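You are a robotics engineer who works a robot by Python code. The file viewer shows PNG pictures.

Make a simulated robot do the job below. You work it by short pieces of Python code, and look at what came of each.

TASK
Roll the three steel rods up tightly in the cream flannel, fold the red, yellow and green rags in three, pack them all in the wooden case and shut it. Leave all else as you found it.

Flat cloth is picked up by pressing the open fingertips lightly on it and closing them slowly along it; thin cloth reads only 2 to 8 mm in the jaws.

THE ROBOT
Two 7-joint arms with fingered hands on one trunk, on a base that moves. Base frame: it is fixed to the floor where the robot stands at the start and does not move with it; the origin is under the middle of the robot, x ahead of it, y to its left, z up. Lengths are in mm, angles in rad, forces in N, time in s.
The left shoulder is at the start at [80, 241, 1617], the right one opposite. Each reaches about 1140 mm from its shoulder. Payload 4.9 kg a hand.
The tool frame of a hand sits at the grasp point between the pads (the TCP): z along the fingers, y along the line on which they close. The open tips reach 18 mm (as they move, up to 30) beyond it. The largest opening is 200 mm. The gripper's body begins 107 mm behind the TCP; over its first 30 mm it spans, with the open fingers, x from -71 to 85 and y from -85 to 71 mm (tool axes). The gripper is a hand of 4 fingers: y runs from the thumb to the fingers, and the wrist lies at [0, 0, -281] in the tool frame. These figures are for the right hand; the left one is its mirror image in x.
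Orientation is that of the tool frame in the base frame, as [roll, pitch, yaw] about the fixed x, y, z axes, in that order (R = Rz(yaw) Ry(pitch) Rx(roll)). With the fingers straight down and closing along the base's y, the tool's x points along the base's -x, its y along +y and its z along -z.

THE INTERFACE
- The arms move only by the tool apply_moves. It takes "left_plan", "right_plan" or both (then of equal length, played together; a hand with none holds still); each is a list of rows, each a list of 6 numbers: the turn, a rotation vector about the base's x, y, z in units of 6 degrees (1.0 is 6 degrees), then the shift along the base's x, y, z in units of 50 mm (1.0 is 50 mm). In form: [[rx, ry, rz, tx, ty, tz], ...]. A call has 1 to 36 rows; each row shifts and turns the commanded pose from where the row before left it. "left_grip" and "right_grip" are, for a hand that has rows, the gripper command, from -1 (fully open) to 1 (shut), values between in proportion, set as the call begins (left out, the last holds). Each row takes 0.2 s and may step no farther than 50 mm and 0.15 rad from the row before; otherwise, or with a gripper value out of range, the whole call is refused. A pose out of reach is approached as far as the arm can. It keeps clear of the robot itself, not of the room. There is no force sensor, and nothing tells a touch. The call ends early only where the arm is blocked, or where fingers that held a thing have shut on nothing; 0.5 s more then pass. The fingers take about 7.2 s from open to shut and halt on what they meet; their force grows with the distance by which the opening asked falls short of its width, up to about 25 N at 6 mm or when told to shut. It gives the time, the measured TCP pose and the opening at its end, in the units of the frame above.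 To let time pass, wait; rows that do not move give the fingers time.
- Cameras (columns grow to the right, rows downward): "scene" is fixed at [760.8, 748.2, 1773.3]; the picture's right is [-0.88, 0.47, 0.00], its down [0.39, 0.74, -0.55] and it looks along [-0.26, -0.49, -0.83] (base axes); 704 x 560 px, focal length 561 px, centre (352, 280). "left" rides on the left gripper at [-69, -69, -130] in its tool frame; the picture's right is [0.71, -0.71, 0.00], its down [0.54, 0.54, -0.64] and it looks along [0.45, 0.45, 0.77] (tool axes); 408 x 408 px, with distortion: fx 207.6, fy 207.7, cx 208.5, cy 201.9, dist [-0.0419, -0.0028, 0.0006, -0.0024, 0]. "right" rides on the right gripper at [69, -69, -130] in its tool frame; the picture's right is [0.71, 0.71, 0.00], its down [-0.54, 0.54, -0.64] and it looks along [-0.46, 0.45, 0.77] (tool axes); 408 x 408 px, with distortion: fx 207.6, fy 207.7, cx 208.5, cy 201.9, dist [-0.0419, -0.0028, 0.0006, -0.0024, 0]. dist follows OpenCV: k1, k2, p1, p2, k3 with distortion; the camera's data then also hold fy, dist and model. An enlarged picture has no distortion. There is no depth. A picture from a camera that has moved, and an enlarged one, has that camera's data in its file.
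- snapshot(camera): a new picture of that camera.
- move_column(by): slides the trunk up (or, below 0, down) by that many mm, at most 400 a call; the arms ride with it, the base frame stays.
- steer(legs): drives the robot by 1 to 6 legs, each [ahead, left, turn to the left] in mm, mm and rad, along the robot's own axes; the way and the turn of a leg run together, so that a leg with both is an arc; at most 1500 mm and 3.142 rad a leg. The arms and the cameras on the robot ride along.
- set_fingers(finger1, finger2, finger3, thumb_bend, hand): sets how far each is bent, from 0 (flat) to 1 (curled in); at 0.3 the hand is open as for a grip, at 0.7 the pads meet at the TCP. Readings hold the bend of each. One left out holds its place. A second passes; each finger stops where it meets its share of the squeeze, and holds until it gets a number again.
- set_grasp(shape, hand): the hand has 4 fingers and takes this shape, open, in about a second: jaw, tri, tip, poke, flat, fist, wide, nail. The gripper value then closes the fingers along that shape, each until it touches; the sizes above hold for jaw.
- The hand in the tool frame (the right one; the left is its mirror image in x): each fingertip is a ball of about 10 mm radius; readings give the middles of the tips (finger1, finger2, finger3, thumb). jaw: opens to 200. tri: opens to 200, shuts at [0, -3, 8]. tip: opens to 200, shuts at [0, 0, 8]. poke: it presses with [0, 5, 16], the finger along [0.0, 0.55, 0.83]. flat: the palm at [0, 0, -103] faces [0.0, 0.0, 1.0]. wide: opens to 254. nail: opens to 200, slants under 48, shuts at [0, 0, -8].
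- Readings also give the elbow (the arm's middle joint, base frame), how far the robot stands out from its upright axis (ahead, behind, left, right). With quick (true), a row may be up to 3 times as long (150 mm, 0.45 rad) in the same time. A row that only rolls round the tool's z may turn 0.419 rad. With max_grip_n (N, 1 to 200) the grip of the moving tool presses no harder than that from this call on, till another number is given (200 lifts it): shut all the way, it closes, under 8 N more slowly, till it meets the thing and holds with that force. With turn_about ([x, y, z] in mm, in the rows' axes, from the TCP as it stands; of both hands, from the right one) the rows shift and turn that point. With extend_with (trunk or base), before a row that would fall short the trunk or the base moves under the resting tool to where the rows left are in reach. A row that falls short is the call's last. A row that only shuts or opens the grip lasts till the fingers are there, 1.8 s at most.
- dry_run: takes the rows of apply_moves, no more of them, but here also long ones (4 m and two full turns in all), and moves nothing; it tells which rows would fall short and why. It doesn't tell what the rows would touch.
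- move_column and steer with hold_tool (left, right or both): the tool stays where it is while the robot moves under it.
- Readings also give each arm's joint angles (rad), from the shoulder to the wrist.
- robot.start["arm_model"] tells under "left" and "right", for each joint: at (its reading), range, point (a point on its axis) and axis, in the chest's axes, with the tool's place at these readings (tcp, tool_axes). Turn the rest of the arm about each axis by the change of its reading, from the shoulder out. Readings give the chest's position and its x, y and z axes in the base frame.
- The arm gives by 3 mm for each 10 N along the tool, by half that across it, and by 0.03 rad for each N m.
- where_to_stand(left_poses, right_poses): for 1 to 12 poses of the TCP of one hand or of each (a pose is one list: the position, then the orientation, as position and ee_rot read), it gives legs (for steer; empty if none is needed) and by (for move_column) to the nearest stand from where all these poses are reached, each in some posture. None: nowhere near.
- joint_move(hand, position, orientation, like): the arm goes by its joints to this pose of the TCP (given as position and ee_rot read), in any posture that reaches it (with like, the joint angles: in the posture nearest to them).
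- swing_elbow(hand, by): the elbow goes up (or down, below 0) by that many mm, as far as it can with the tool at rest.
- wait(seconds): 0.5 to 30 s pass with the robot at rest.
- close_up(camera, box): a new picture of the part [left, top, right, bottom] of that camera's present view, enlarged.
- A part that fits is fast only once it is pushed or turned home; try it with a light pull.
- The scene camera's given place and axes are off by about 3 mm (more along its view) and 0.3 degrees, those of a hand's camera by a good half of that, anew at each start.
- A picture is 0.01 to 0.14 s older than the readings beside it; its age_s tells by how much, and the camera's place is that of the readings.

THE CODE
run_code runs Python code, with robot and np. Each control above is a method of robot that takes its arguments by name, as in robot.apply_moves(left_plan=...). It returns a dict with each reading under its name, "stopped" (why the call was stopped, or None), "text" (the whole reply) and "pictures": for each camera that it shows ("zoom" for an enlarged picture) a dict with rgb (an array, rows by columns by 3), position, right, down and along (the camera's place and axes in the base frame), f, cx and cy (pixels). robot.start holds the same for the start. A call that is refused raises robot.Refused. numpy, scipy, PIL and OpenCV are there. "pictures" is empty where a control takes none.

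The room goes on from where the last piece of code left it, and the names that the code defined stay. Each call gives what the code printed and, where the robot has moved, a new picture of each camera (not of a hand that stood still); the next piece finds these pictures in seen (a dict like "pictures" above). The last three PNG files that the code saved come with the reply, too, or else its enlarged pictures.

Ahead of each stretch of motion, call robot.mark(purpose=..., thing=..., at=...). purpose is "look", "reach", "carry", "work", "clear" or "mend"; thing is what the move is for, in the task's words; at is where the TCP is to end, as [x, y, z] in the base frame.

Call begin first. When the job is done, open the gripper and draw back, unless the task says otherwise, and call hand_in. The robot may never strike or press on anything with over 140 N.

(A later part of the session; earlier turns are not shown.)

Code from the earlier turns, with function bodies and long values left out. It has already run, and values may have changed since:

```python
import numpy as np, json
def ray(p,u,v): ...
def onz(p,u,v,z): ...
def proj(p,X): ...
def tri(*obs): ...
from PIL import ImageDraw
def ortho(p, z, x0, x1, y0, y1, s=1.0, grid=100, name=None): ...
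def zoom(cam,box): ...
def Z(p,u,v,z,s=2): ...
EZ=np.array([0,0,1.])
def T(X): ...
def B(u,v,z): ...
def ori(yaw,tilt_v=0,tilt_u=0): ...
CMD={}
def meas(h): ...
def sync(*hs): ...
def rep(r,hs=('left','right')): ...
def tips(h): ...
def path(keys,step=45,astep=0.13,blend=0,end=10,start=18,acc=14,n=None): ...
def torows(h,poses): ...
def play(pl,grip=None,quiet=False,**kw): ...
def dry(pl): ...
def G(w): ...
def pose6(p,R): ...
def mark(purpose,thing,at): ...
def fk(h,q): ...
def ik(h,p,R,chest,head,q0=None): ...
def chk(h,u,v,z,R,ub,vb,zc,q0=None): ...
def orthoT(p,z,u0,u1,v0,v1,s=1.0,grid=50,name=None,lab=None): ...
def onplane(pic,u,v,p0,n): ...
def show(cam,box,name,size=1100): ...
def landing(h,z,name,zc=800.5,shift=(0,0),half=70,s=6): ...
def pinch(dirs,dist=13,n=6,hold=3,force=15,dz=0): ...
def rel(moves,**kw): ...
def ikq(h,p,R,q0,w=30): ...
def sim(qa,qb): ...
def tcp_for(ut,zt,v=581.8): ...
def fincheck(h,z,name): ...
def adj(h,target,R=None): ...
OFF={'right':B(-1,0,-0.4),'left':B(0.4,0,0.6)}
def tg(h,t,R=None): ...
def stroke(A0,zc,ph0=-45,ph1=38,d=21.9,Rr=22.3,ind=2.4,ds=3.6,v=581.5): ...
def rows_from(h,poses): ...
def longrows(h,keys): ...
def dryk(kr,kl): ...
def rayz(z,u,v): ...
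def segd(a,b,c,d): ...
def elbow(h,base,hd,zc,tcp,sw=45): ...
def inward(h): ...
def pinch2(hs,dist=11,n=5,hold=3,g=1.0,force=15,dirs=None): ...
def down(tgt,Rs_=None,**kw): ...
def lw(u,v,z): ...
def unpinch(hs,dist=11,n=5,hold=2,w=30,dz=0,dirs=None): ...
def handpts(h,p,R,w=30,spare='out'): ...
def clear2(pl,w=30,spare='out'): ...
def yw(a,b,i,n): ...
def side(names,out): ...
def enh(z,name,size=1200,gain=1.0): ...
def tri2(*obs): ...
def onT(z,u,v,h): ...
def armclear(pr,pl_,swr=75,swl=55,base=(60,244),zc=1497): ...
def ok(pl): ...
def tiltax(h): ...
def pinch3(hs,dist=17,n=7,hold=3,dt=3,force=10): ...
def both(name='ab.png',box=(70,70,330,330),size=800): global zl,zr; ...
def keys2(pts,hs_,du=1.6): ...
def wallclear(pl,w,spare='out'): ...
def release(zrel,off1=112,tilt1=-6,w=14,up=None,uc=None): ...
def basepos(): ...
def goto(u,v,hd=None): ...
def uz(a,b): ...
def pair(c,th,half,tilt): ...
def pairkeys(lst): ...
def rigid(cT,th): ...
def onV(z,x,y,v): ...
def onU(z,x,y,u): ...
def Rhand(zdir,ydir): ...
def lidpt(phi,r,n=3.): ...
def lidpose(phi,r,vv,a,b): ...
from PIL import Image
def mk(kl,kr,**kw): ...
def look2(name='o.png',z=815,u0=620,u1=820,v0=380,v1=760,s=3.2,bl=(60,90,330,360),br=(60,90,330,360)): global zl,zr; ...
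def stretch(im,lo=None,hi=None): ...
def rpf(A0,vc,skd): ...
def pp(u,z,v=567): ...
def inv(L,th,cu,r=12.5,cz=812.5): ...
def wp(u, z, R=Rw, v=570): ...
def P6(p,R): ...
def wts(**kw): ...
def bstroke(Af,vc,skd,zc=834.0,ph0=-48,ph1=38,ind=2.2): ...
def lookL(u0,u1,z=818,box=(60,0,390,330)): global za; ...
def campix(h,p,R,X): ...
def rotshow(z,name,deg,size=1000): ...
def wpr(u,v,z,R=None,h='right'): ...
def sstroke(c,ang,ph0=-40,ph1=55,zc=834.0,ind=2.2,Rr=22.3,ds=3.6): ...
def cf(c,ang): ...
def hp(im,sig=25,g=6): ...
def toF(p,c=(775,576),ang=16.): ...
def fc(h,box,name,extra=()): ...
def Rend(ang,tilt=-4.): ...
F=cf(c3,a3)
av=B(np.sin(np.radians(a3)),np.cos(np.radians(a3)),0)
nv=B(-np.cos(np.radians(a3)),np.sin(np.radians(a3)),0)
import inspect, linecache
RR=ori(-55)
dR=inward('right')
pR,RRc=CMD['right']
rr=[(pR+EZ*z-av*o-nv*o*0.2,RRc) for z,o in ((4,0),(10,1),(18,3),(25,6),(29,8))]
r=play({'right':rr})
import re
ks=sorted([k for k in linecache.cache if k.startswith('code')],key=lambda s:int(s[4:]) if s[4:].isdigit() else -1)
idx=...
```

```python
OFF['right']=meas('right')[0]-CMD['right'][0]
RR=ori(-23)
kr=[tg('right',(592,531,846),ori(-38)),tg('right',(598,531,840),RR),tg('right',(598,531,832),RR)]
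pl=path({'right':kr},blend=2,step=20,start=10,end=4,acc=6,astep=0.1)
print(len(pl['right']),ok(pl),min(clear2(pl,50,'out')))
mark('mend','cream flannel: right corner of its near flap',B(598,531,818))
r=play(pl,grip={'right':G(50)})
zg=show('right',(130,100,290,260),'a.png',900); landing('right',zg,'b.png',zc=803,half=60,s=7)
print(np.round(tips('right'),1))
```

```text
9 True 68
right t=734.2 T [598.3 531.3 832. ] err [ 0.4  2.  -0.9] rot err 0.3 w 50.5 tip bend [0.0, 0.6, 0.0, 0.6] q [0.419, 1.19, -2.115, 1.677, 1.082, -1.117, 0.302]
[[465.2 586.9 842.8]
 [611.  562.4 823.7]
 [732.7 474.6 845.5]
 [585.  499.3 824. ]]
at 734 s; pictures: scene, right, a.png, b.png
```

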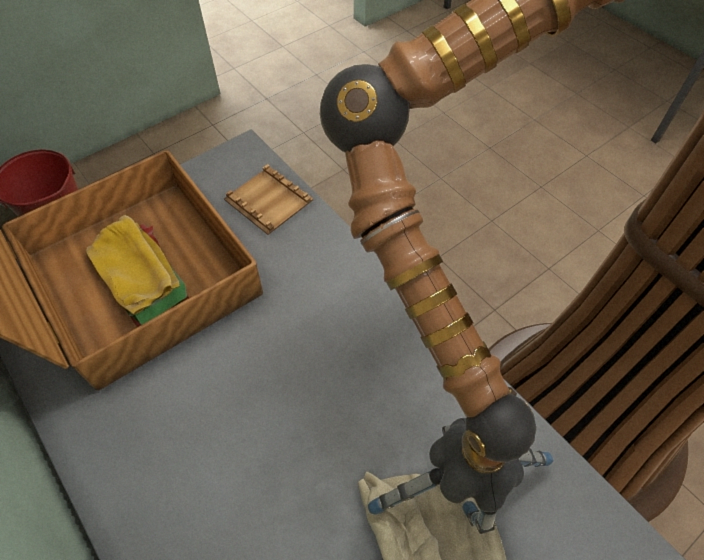

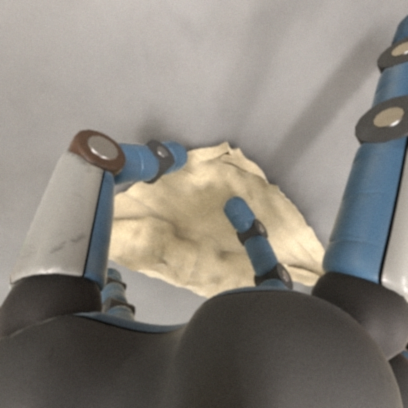

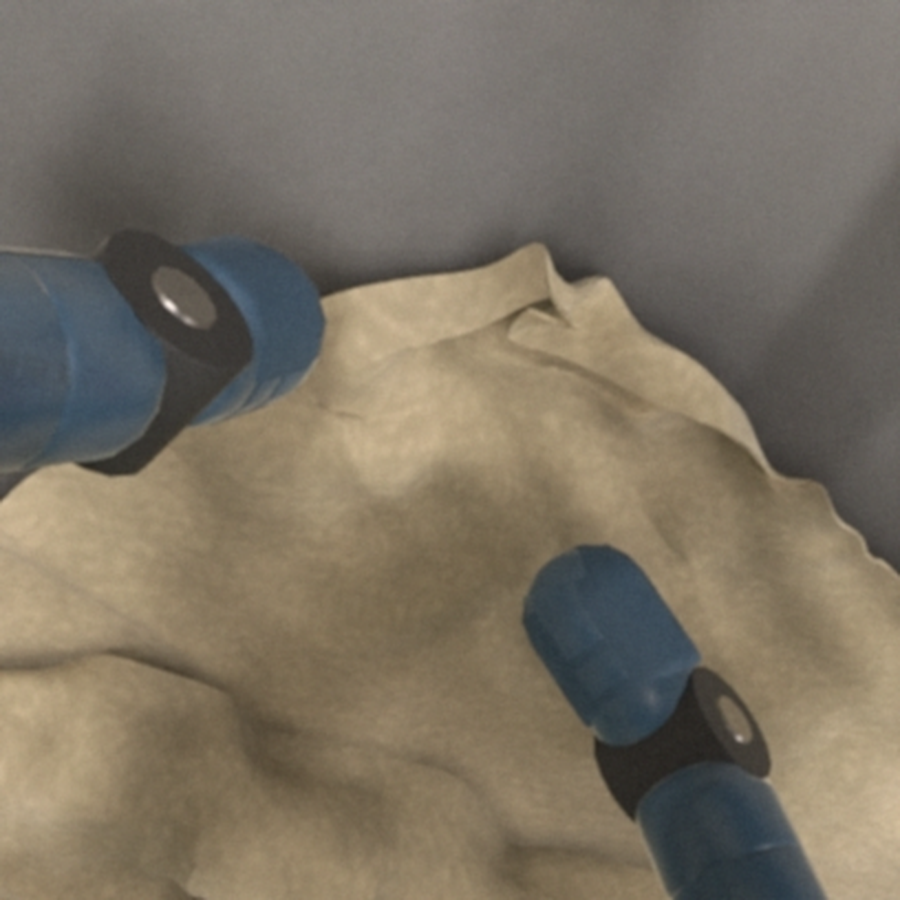

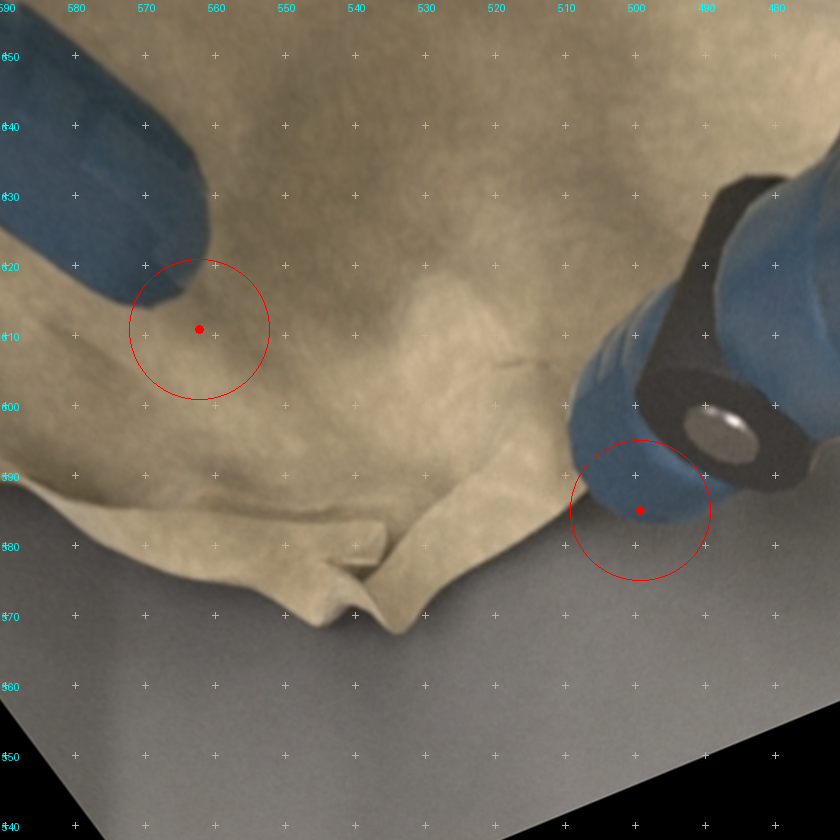

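```python
OFF['right']=meas('right')[0]-CMD['right'][0]
r=play(path({'right':[tg('right',(598.5,528.5,824),RR),tg('right',(598.5,528.5,817.8),RR)]},n=3,step=8,start=6,end=2,acc=3))
print(np.round(tips('right')[[1,3]],1))
pR,RRc=CMD['right'];dR=inward('right');pL,RLc=CMD['left']
rr=[(pR+dR*17*min(1,(i+1)/9),RRc) for i in range(11)]
rl=[(pL-av*9*min(1,(i+1)/9),RLc) for i in range(11)]
for z,o in ((3,0),(9,1),(17,4),(24,8)):
    rr.append((rr[10][0]+EZ*z-av*o,RRc)); rl.append((rl[10][0]-av*o*0.6+EZ*z*0.2,RLc))
r=play({'left':rl,'right':rr},grip={'right':1.0},max_grip_n=14)
print(r['right_fingertips'],r['left_fingertips'])
both('ab.png',box=(110,90,300,280),size=800)
```

```text
right t=735.2 T [598.1 528.4 819.6] err [-0.   2.   0.9] rot err 0.3 w 49.2 tip bend [0.0, 0.6, 0.0, 0.6] q [0.421, 1.173, -2.124, 1.655, 1.07, -1.103, 0.291]
[[610.8 559.6 811.4]
 [584.8 496.5 811.5]]
left t=738.7 T [664.4 733.6 850. ] err [ 1.7 -0.3 -1.9] rot err 0.1 w 0.0 tip bend [0.26, 0.69, 0.26, 0.7] q [0.7, 1.304, -2.168, 1.674, 1.187, -1.031, -0.613]
right t=738.7 T [603.1 535.6 842.4] err [-0.   1.3 -0.3] rot err 0.2 w 0.0 tip bend [0.16, 0.68, 0.19, 0.7] q [0.414, 1.201, -2.096, 1.684, 1.094, -1.131, 0.3]
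[[129.1, 0.3, 0.5], [-0.4, 12.3, 9.4], [-124.5, -0.2, 2.7], [0.6, -6.6, 10.8]] [[-115.4, 1.2, 7.3], [-0.3, 6.7, 10.3], [115.7, -0.4, 6.2], [-0.3, -13.6, 12.1]]
at 739 s; pictures: scene, right, left, ab.png
```

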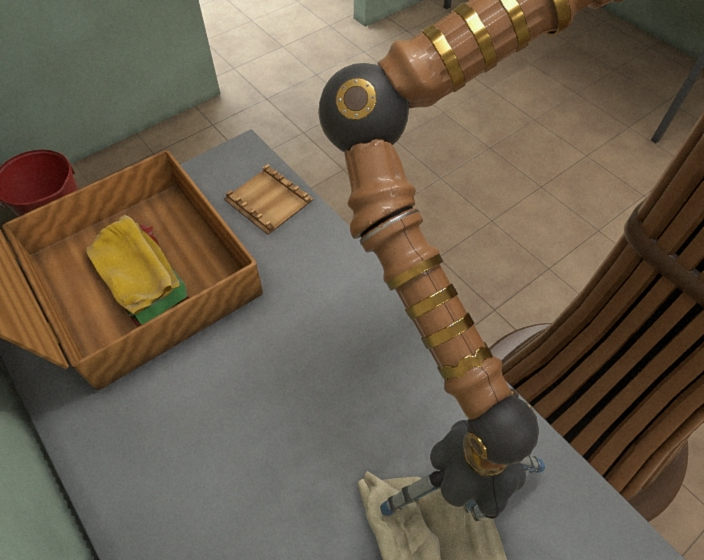

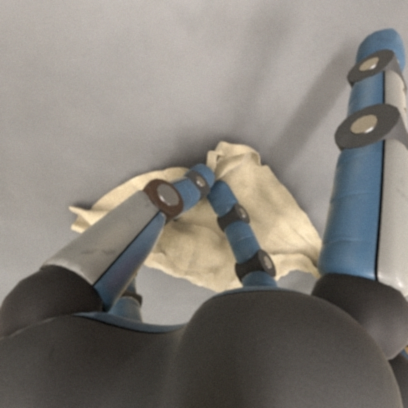

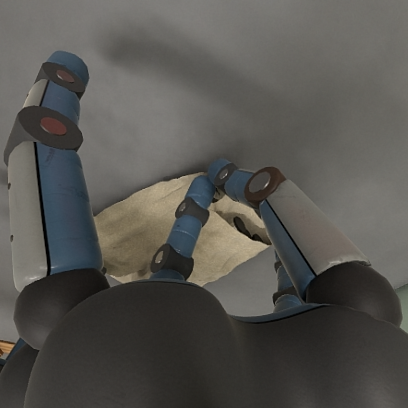

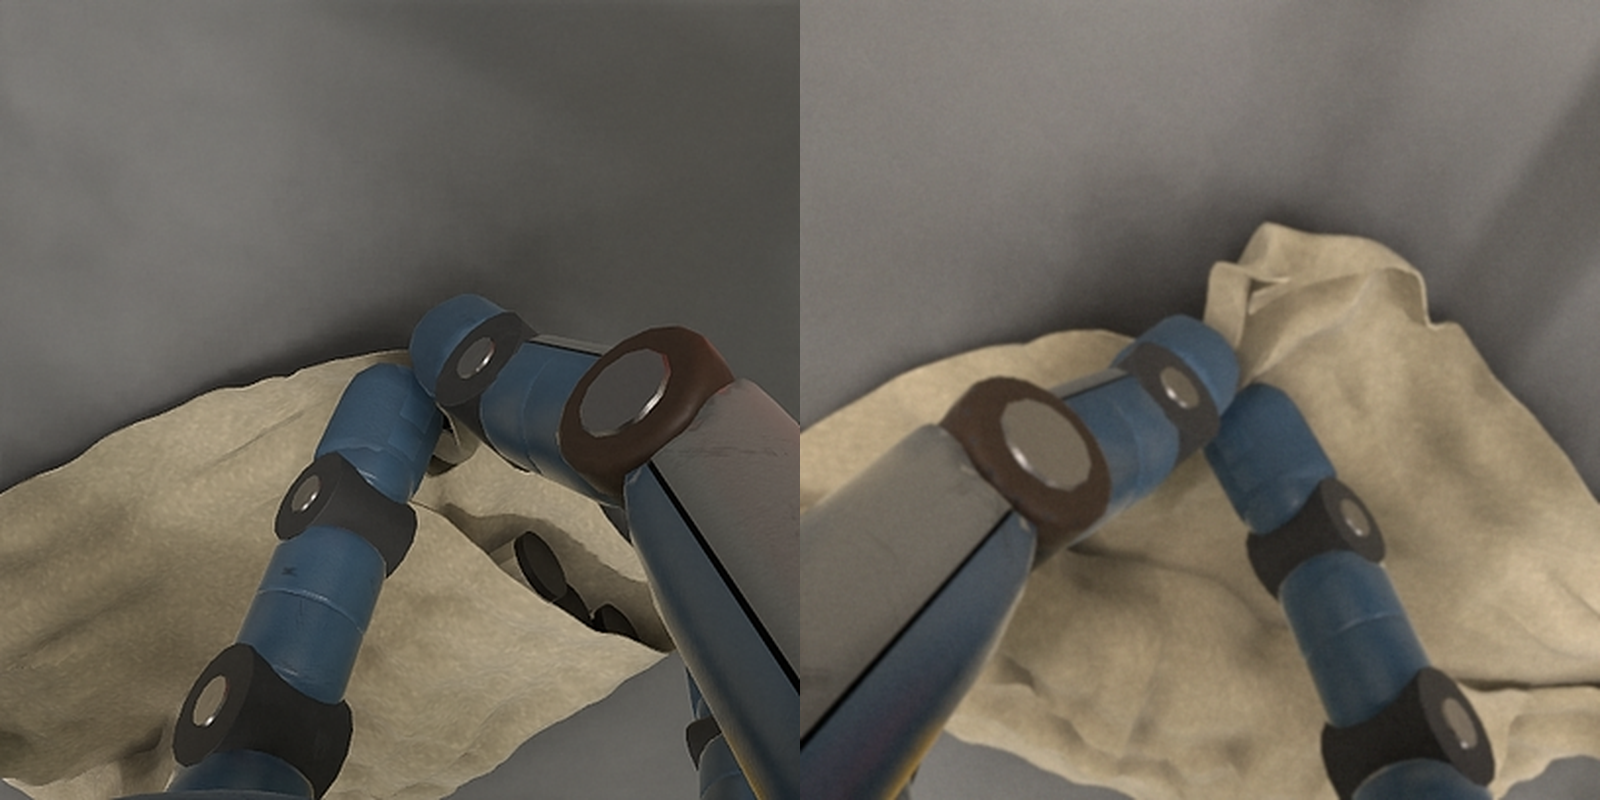

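```python
for h in ('left','right'): OFF[h]=meas(h)[0]-CMD[h][0]
def invo(L,ph,C=(6,812.5),R=13.5):
    p=np.radians(ph);f=L-R*p
    return C[0]+R*np.sin(p)+f*np.cos(p), C[1]-R*np.cos(p)+f*np.sin(p)+10
kl=[];kr=[]
for ph,al,ar,yr in ((35,127,-80,-21),(55,123,-84,-19),(75,120,-87,-17),(100,119,-89,-15)):
    n,z=invo(97,ph); kl.append(tg('left',F(n,al,z),ori(-190)))
    n,z=invo(103,ph); kr.append(tg('right',F(n,ar,z),ori(yr)))
pl=path({'left':kl,'right':kr},blend=5,step=22,start=8,end=8,acc=6)
print(len(pl['left']),ok(pl),clear2(pl,4,'in'),[np.round(T(p)).tolist() for p,_ in kl])
mark('work','cream flannel: wrap its near flap over the rods',B(*F(-55,119,838)))
if min(clear2(pl,4,'in'))>=12:
    r=play(pl)
    print(r['right_fingertips'],r['left_fingertips'])
    both('ab.png',box=(60,50,340,330),size=800)
```

```text
8 True [68, 68, 68, 68, 68, 68, 69, 69] [[664.0, 729.0, 864.0], [684.0, 721.0, 885.0], [709.0, 712.0, 898.0], [741.0, 705.0, 899.0]]
left t=740.9 T [742.4 704.5 898.1] err [ 1.4 -0.2 -1. ] rot err 0.3 w 0.0 tip bend [0.26, 0.69, 0.26, 0.7] q [0.588, 1.351, -2.056, 1.524, 1.337, -1.082, -0.689]
right t=740.9 T [701.  501.1 903.3] err [ 0.2  1.7 -0. ] rot err 0.1 w 0.0 tip bend [0.26, 0.68, 0.26, 0.7] q [0.431, 1.321, -2.019, 1.573, 1.29, -1.133, -0.054]
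[[115.1, 0.7, 7.8], [-0.4, 12.3, 9.4], [-115.1, 0.2, 6.3], [0.6, -6.6, 10.8]] [[-115.4, 1.2, 7.3], [-0.3, 6.7, 10.3], [115.7, -0.4, 6.2], [-0.3, -13.6, 12.1]]
at 741 s; pictures: scene, right, left, ab.png
```

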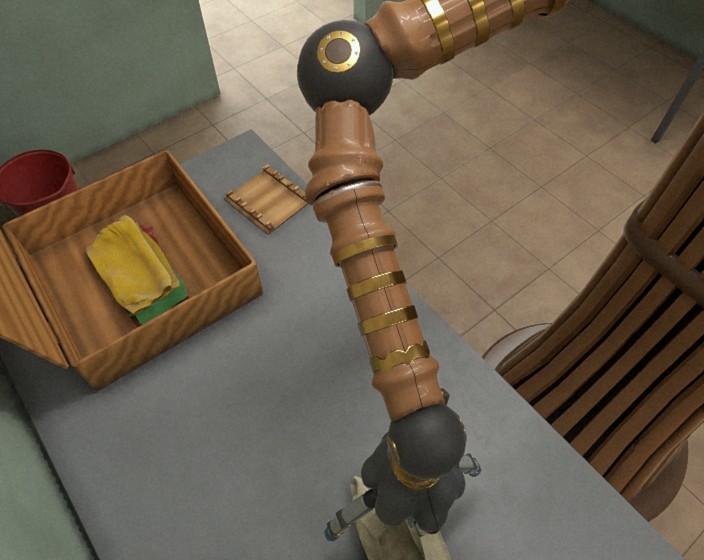

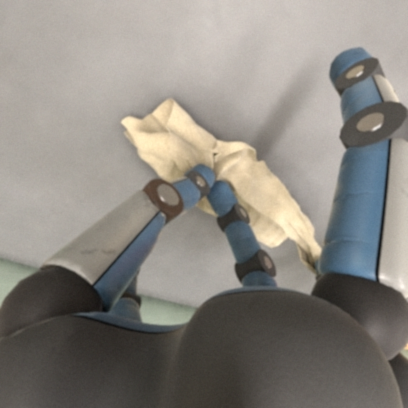

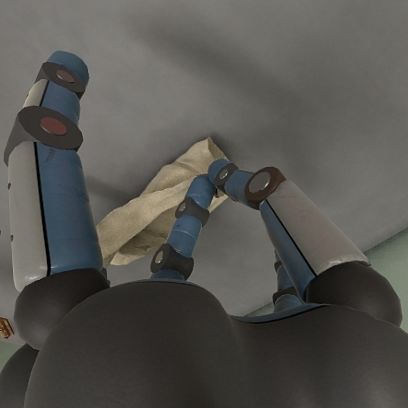

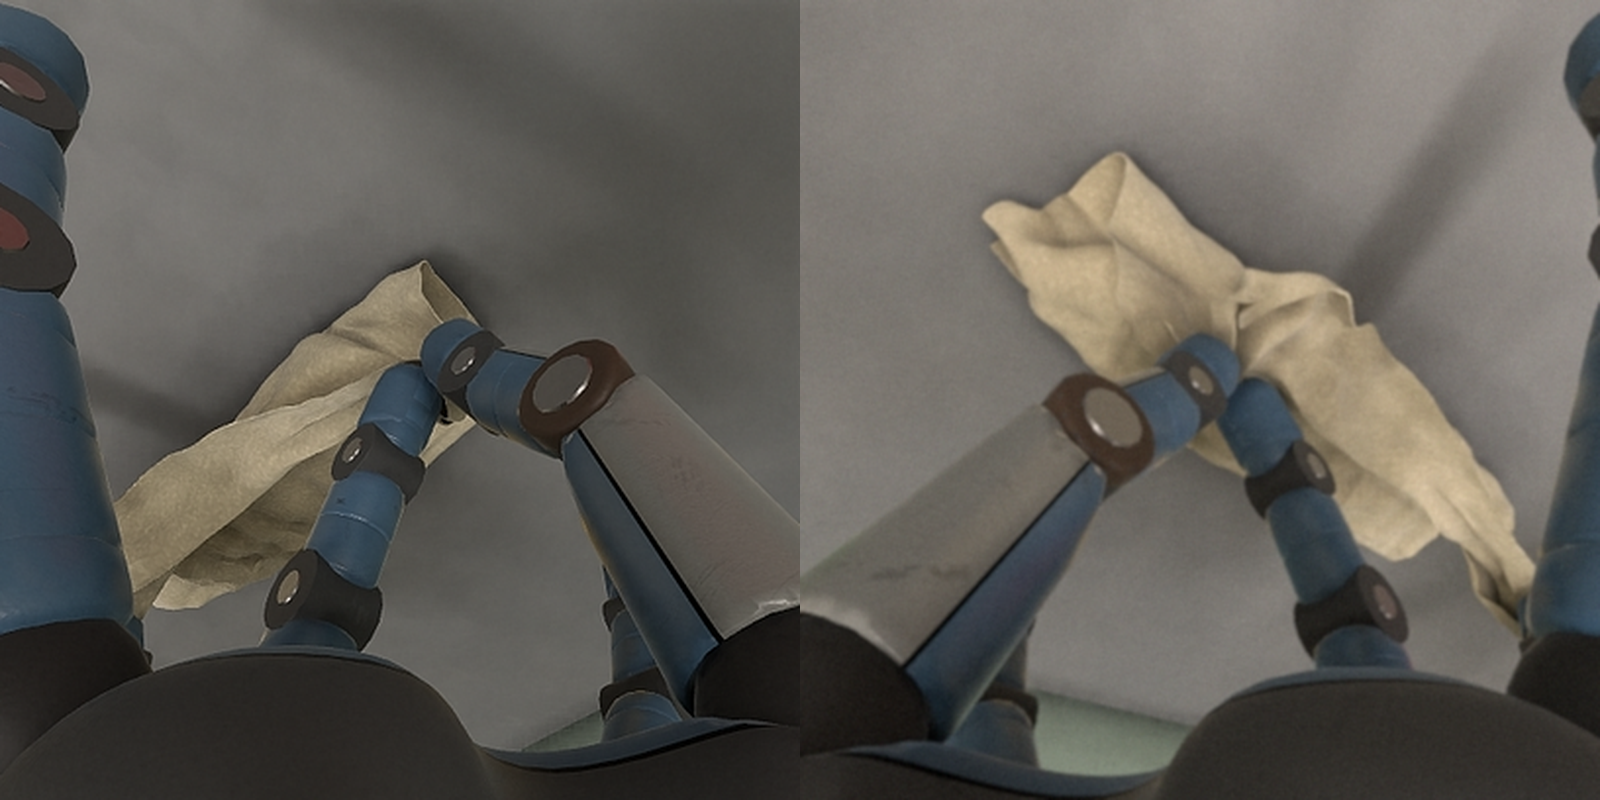

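```python
zf=show('left',(90,120,260,290),'a.png',1100); zg=show('right',(110,85,330,305),'b.png',1100)
a=orthoT(zf,806,660,820,400,740,s=3.2,grid=20); b=orthoT(zg,806,660,820,400,740,s=3.2,grid=20)
for im in (a,b):
    dr=ImageDraw.Draw(im)
    for n in (6,-16,-38):
        p=F(n,100,0);q=F(n,-100,0); dr.line([((740-p[1])*3.2,(820-p[0])*3.2),((740-q[1])*3.2,(820-q[0])*3.2)],fill=(255,0,0))
im=Image.new('RGB',(a.size[0],a.size[1]*2));im.paste(a,(0,0));im.paste(b,(0,a.size[1]));im.save('o.png')
```

```text
at 741 s; pictures: a.png, b.png, o.png
```

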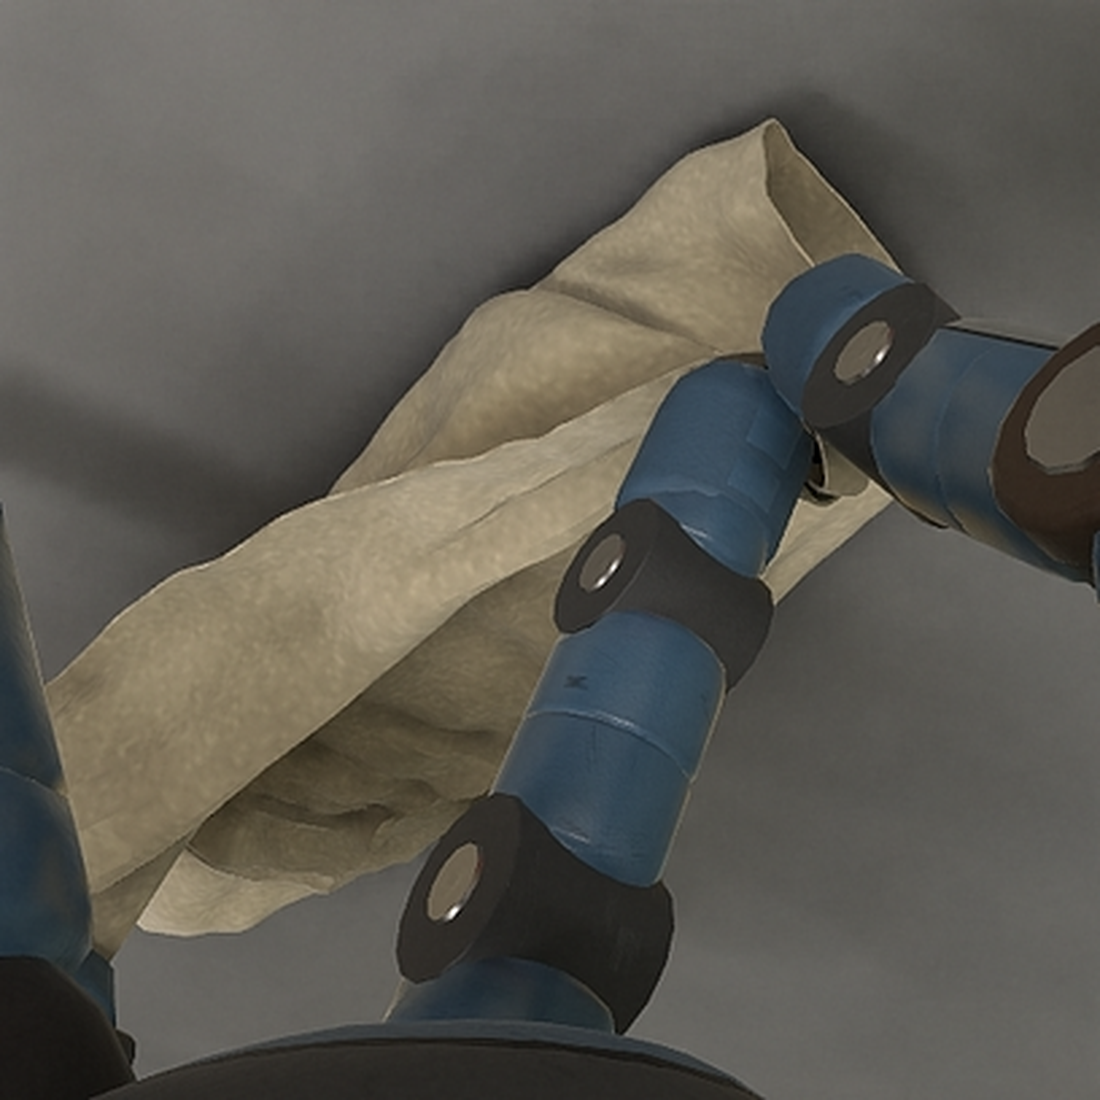

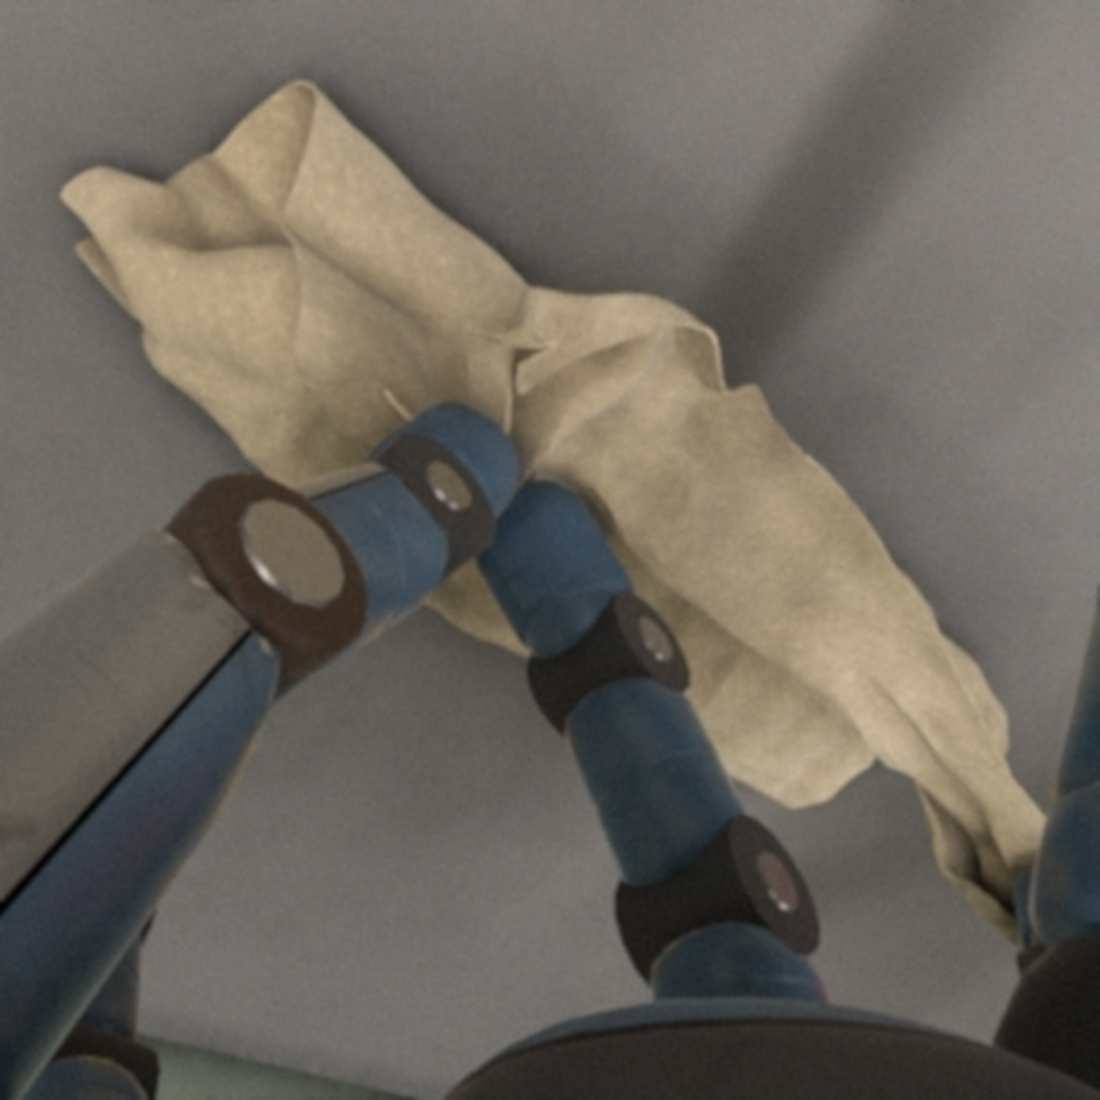

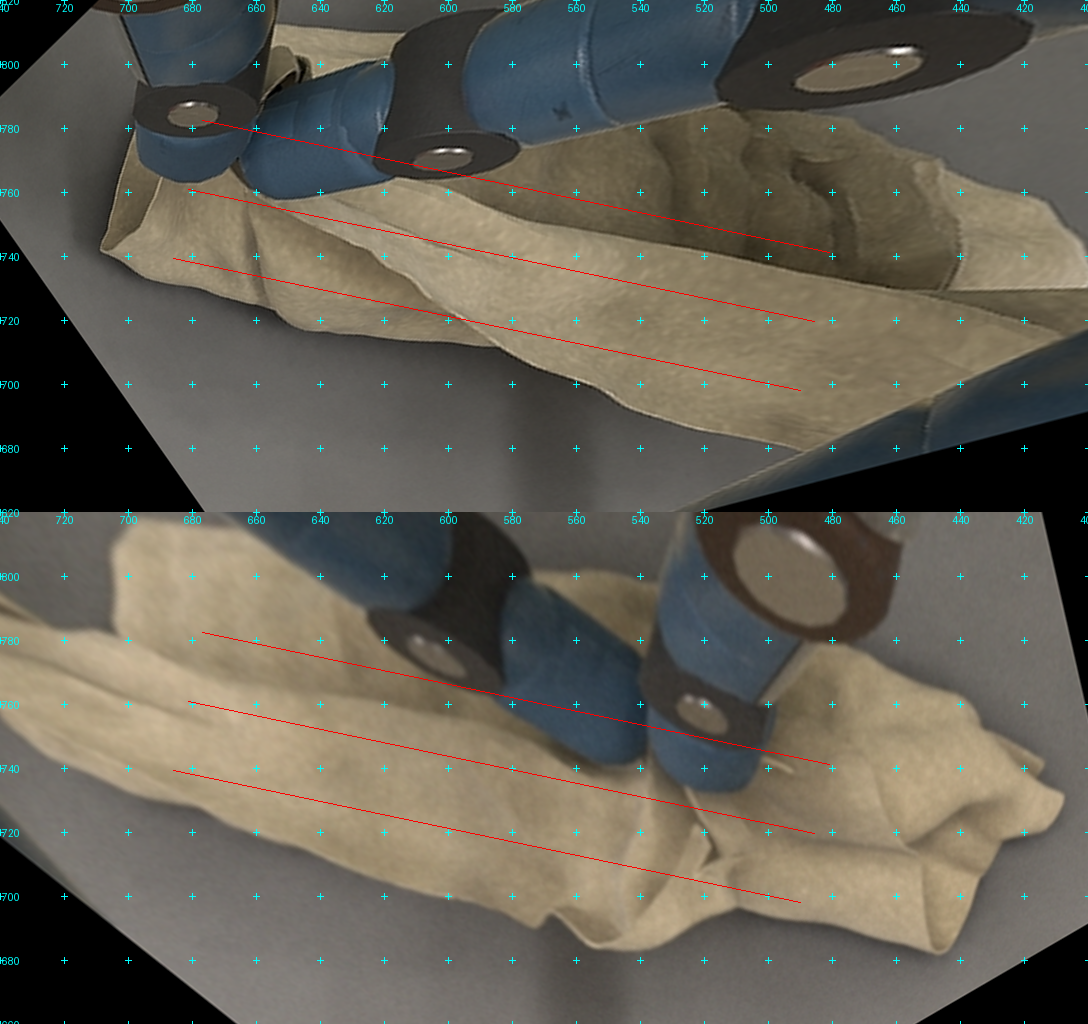

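```python
kl=[];kr=[]
for ph,al,ar,yr in ((118,119,-90,-14),(135,119,-90,-13),(150,119,-91,-12),(165,119,-91,-12)):
    n,z=invo(96,ph); kl.append(tg('left',F(n,al,z),ori(-190)))
    n,z=invo(102,ph,C=(0,812.5)); kr.append(tg('right',F(n,ar,z),ori(yr)))
pl=path({'left':kl,'right':kr},blend=4,step=18,start=8,end=6,acc=5)
print(len(pl['left']),ok(pl),min(clear2(pl,4,'in')),[np.round(T(p)).tolist() for p,_ in kl],[np.round(T(p)).tolist() for p,_ in kr])
r=play(pl)
print(r['right_fingertips'],r['left_fingertips'])
both('ab.png',box=(70,50,340,320),size=800)
```

```text
7 True 69 [[761.0, 700.0, 891.0], [777.0, 697.0, 879.0], [786.0, 695.0, 866.0], [792.0, 694.0, 852.0]] [[728.0, 493.0, 895.0], [745.0, 489.0, 882.0], [756.0, 486.0, 868.0], [762.0, 484.0, 852.0]]
left t=743.2 T [794.  693.5 850.4] err [ 1.9 -0.5 -1.8] rot err 0.1 w 0.0 tip bend [0.26, 0.69, 0.26, 0.7] q [0.469, 1.255, -2.014, 1.234, 1.382, -1.058, -0.853]
right t=743.2 T [761.9 485.6 851.5] err [-0.1  1.2 -0.6] rot err 0.2 w 0.0 tip bend [0.26, 0.68, 0.26, 0.7] q [0.358, 1.248, -2.009, 1.286, 1.344, -1.073, -0.309]
[[115.1, 0.7, 7.8], [-0.4, 12.3, 9.4], [-115.1, 0.2, 6.3], [0.6, -6.6, 10.8]] [[-115.4, 1.2, 7.3], [-0.3, 6.7, 10.3], [115.7, -0.4, 6.2], [-0.3, -13.6, 12.1]]
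at 743 s; pictures: scene, right, left, ab.png
```

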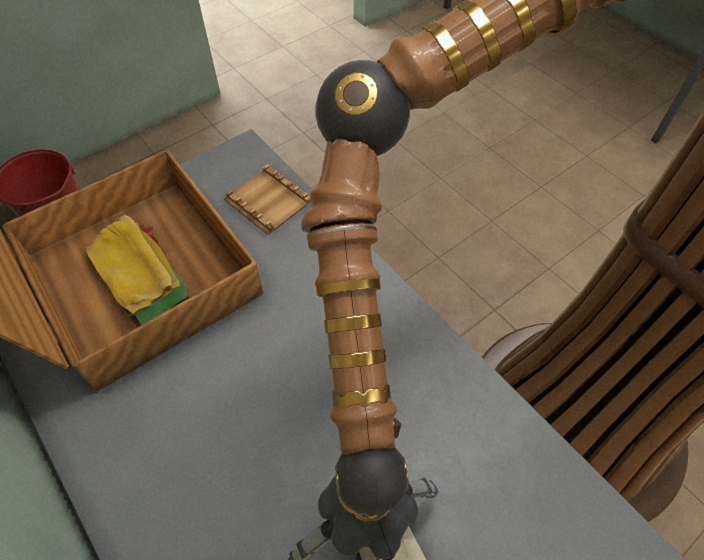

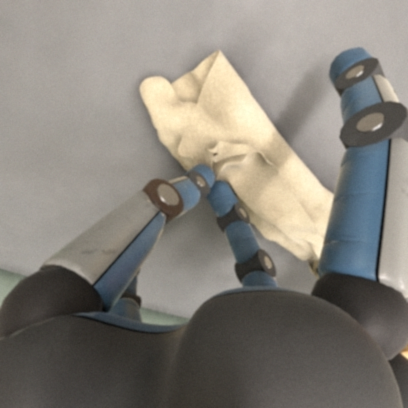

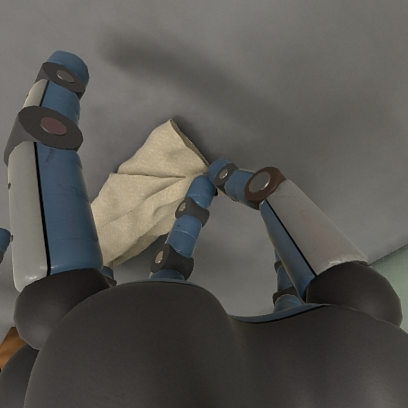

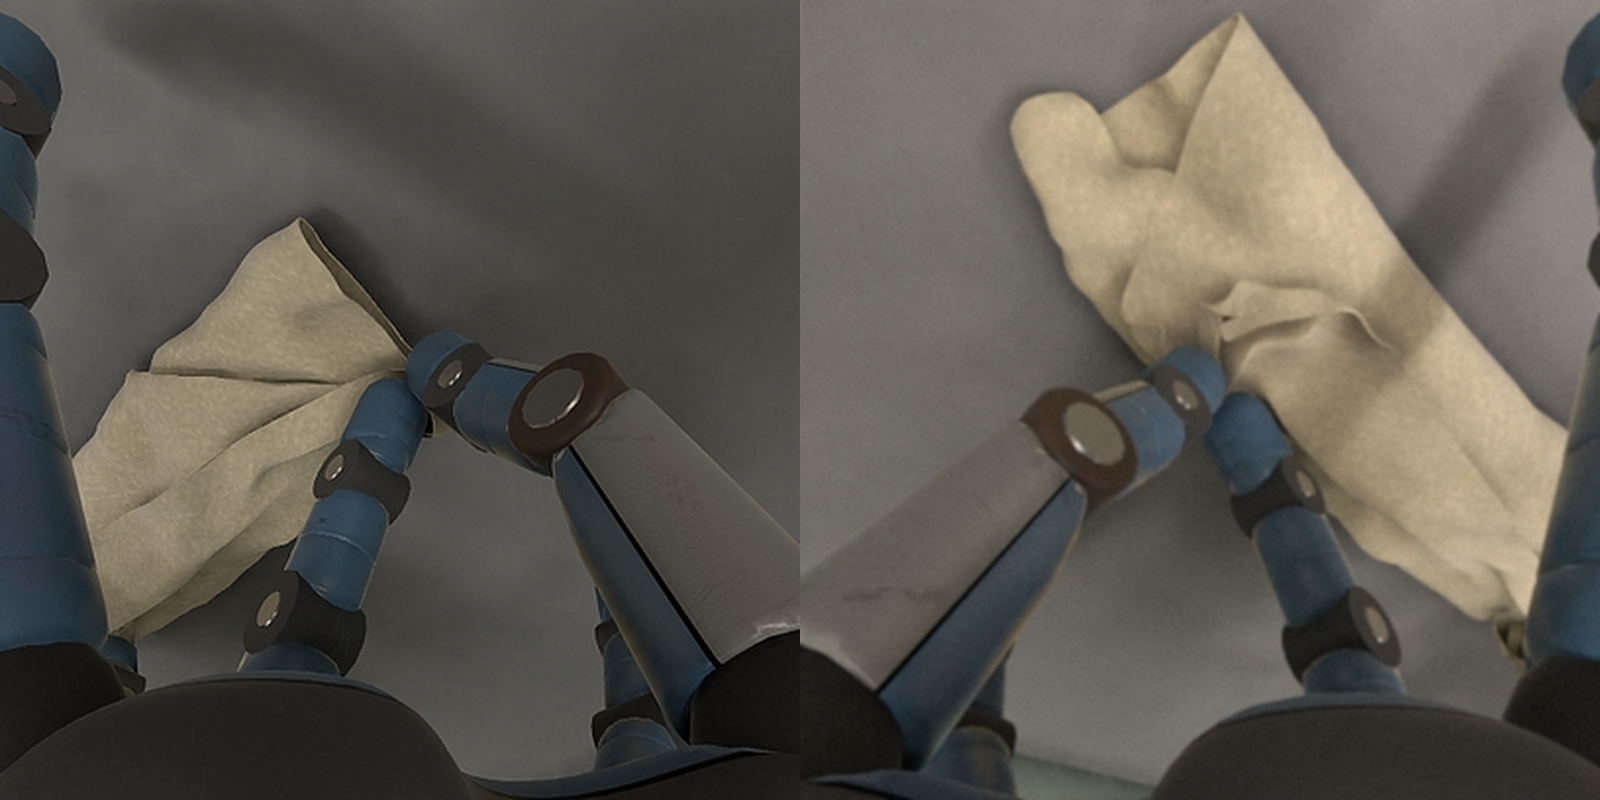

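```python
def ov(zf,zg,z=812,u0=660,u1=840,v0=390,v1=750,s=3.0,rods=(6,-16,-38),name='o.png'):
    a=orthoT(zf,z,u0,u1,v0,v1,s=s,grid=20); b=orthoT(zg,z,u0,u1,v0,v1,s=s,grid=20)
    for im in (a,b):
        dr=ImageDraw.Draw(im)
        for n in rods:
            p=F(n,100,0);q=F(n,-100,0); dr.line([((v1-p[1])*s,(u1-p[0])*s),((v1-q[1])*s,(u1-q[0])*s)],fill=(255,0,0))
    im=Image.new('RGB',(a.size[0],a.size[1]*2));im.paste(a,(0,0));im.paste(b,(0,a.size[1]));im.save(name)
zf=show('left',(80,100,260,280),'a.png',1100); zg=show('right',(120,40,350,280),'b.png',1100)
ov(zf,zg,z=815)
```

```text
at 743 s; pictures: a.png, b.png, o.png
```

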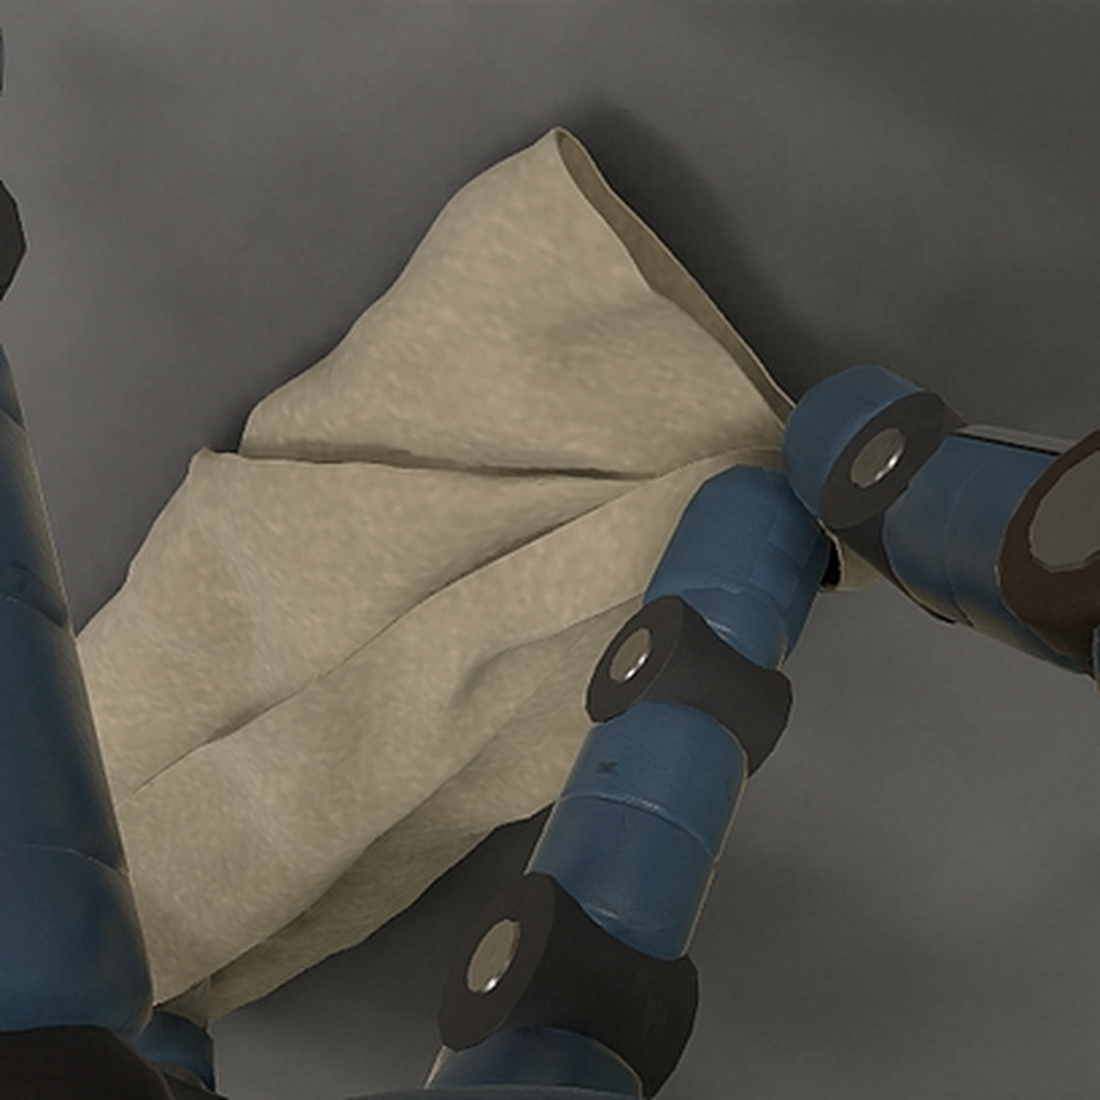

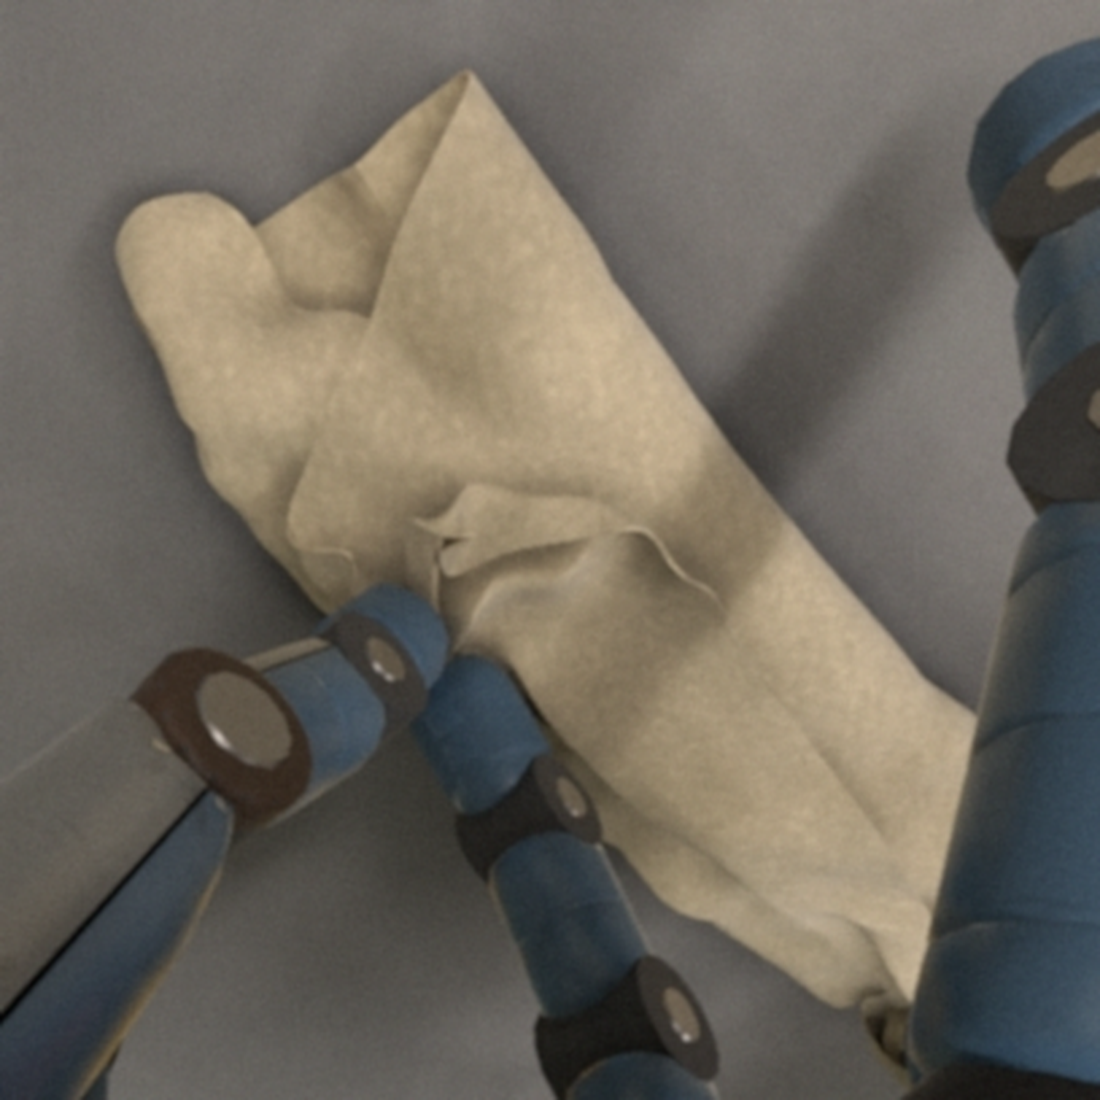

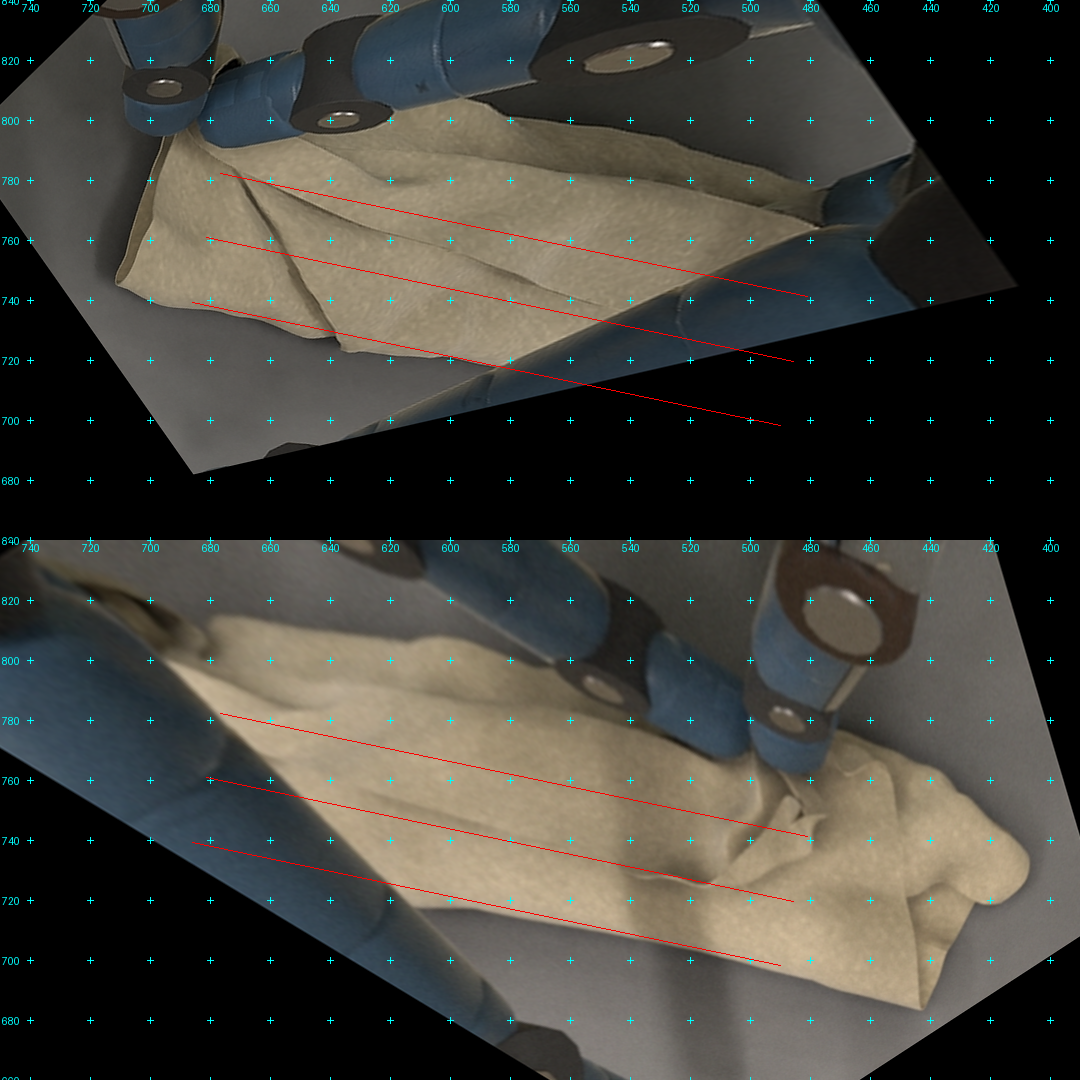

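```python
pL,RLc=CMD['left'];pR,RRc=CMD['right'];dL=inward('left');dR=inward('right')
rr=[(pR-av*7*f-nv*6*f-EZ*6*f,RRc) for f in (0.4,0.8,1)]
rl=[(pL-nv*7*f-EZ*8*f,RLc) for f in (0.4,0.8,1)]
r=play({'left':rl,'right':rr},quiet=True)
pR=CMD['right'][0]
rr=[(pR-dR*11*min(1,(i+1)/5),RRc) for i in range(5)]
for z,o in ((4,0),(12,1),(21,4),(27,9),(29,14)):
    rr.append((rr[4][0]+EZ*z+nv*o,RRc))
mark('clear','cream flannel: near flap laid over the rods',rr[-1][0])
r=play({'right':rr},grip={'right':G(30)})
zf=show('left',(80,100,260,280),'a.png',1000); zg2=show('right',(130,70,330,270),'b.png',1100)
```

```text
right t=746.5 T [750.9 469.4 874.6] err [ 0.5  1.  -0.5] rot err 0.2 w 31.2 tip bend [0.0, 0.64, 0.0, 0.64] q [0.419, 1.288, -2.019, 1.391, 1.335, -1.091, -0.271]
at 746 s; pictures: scene, right, left, a.png, b.png
```

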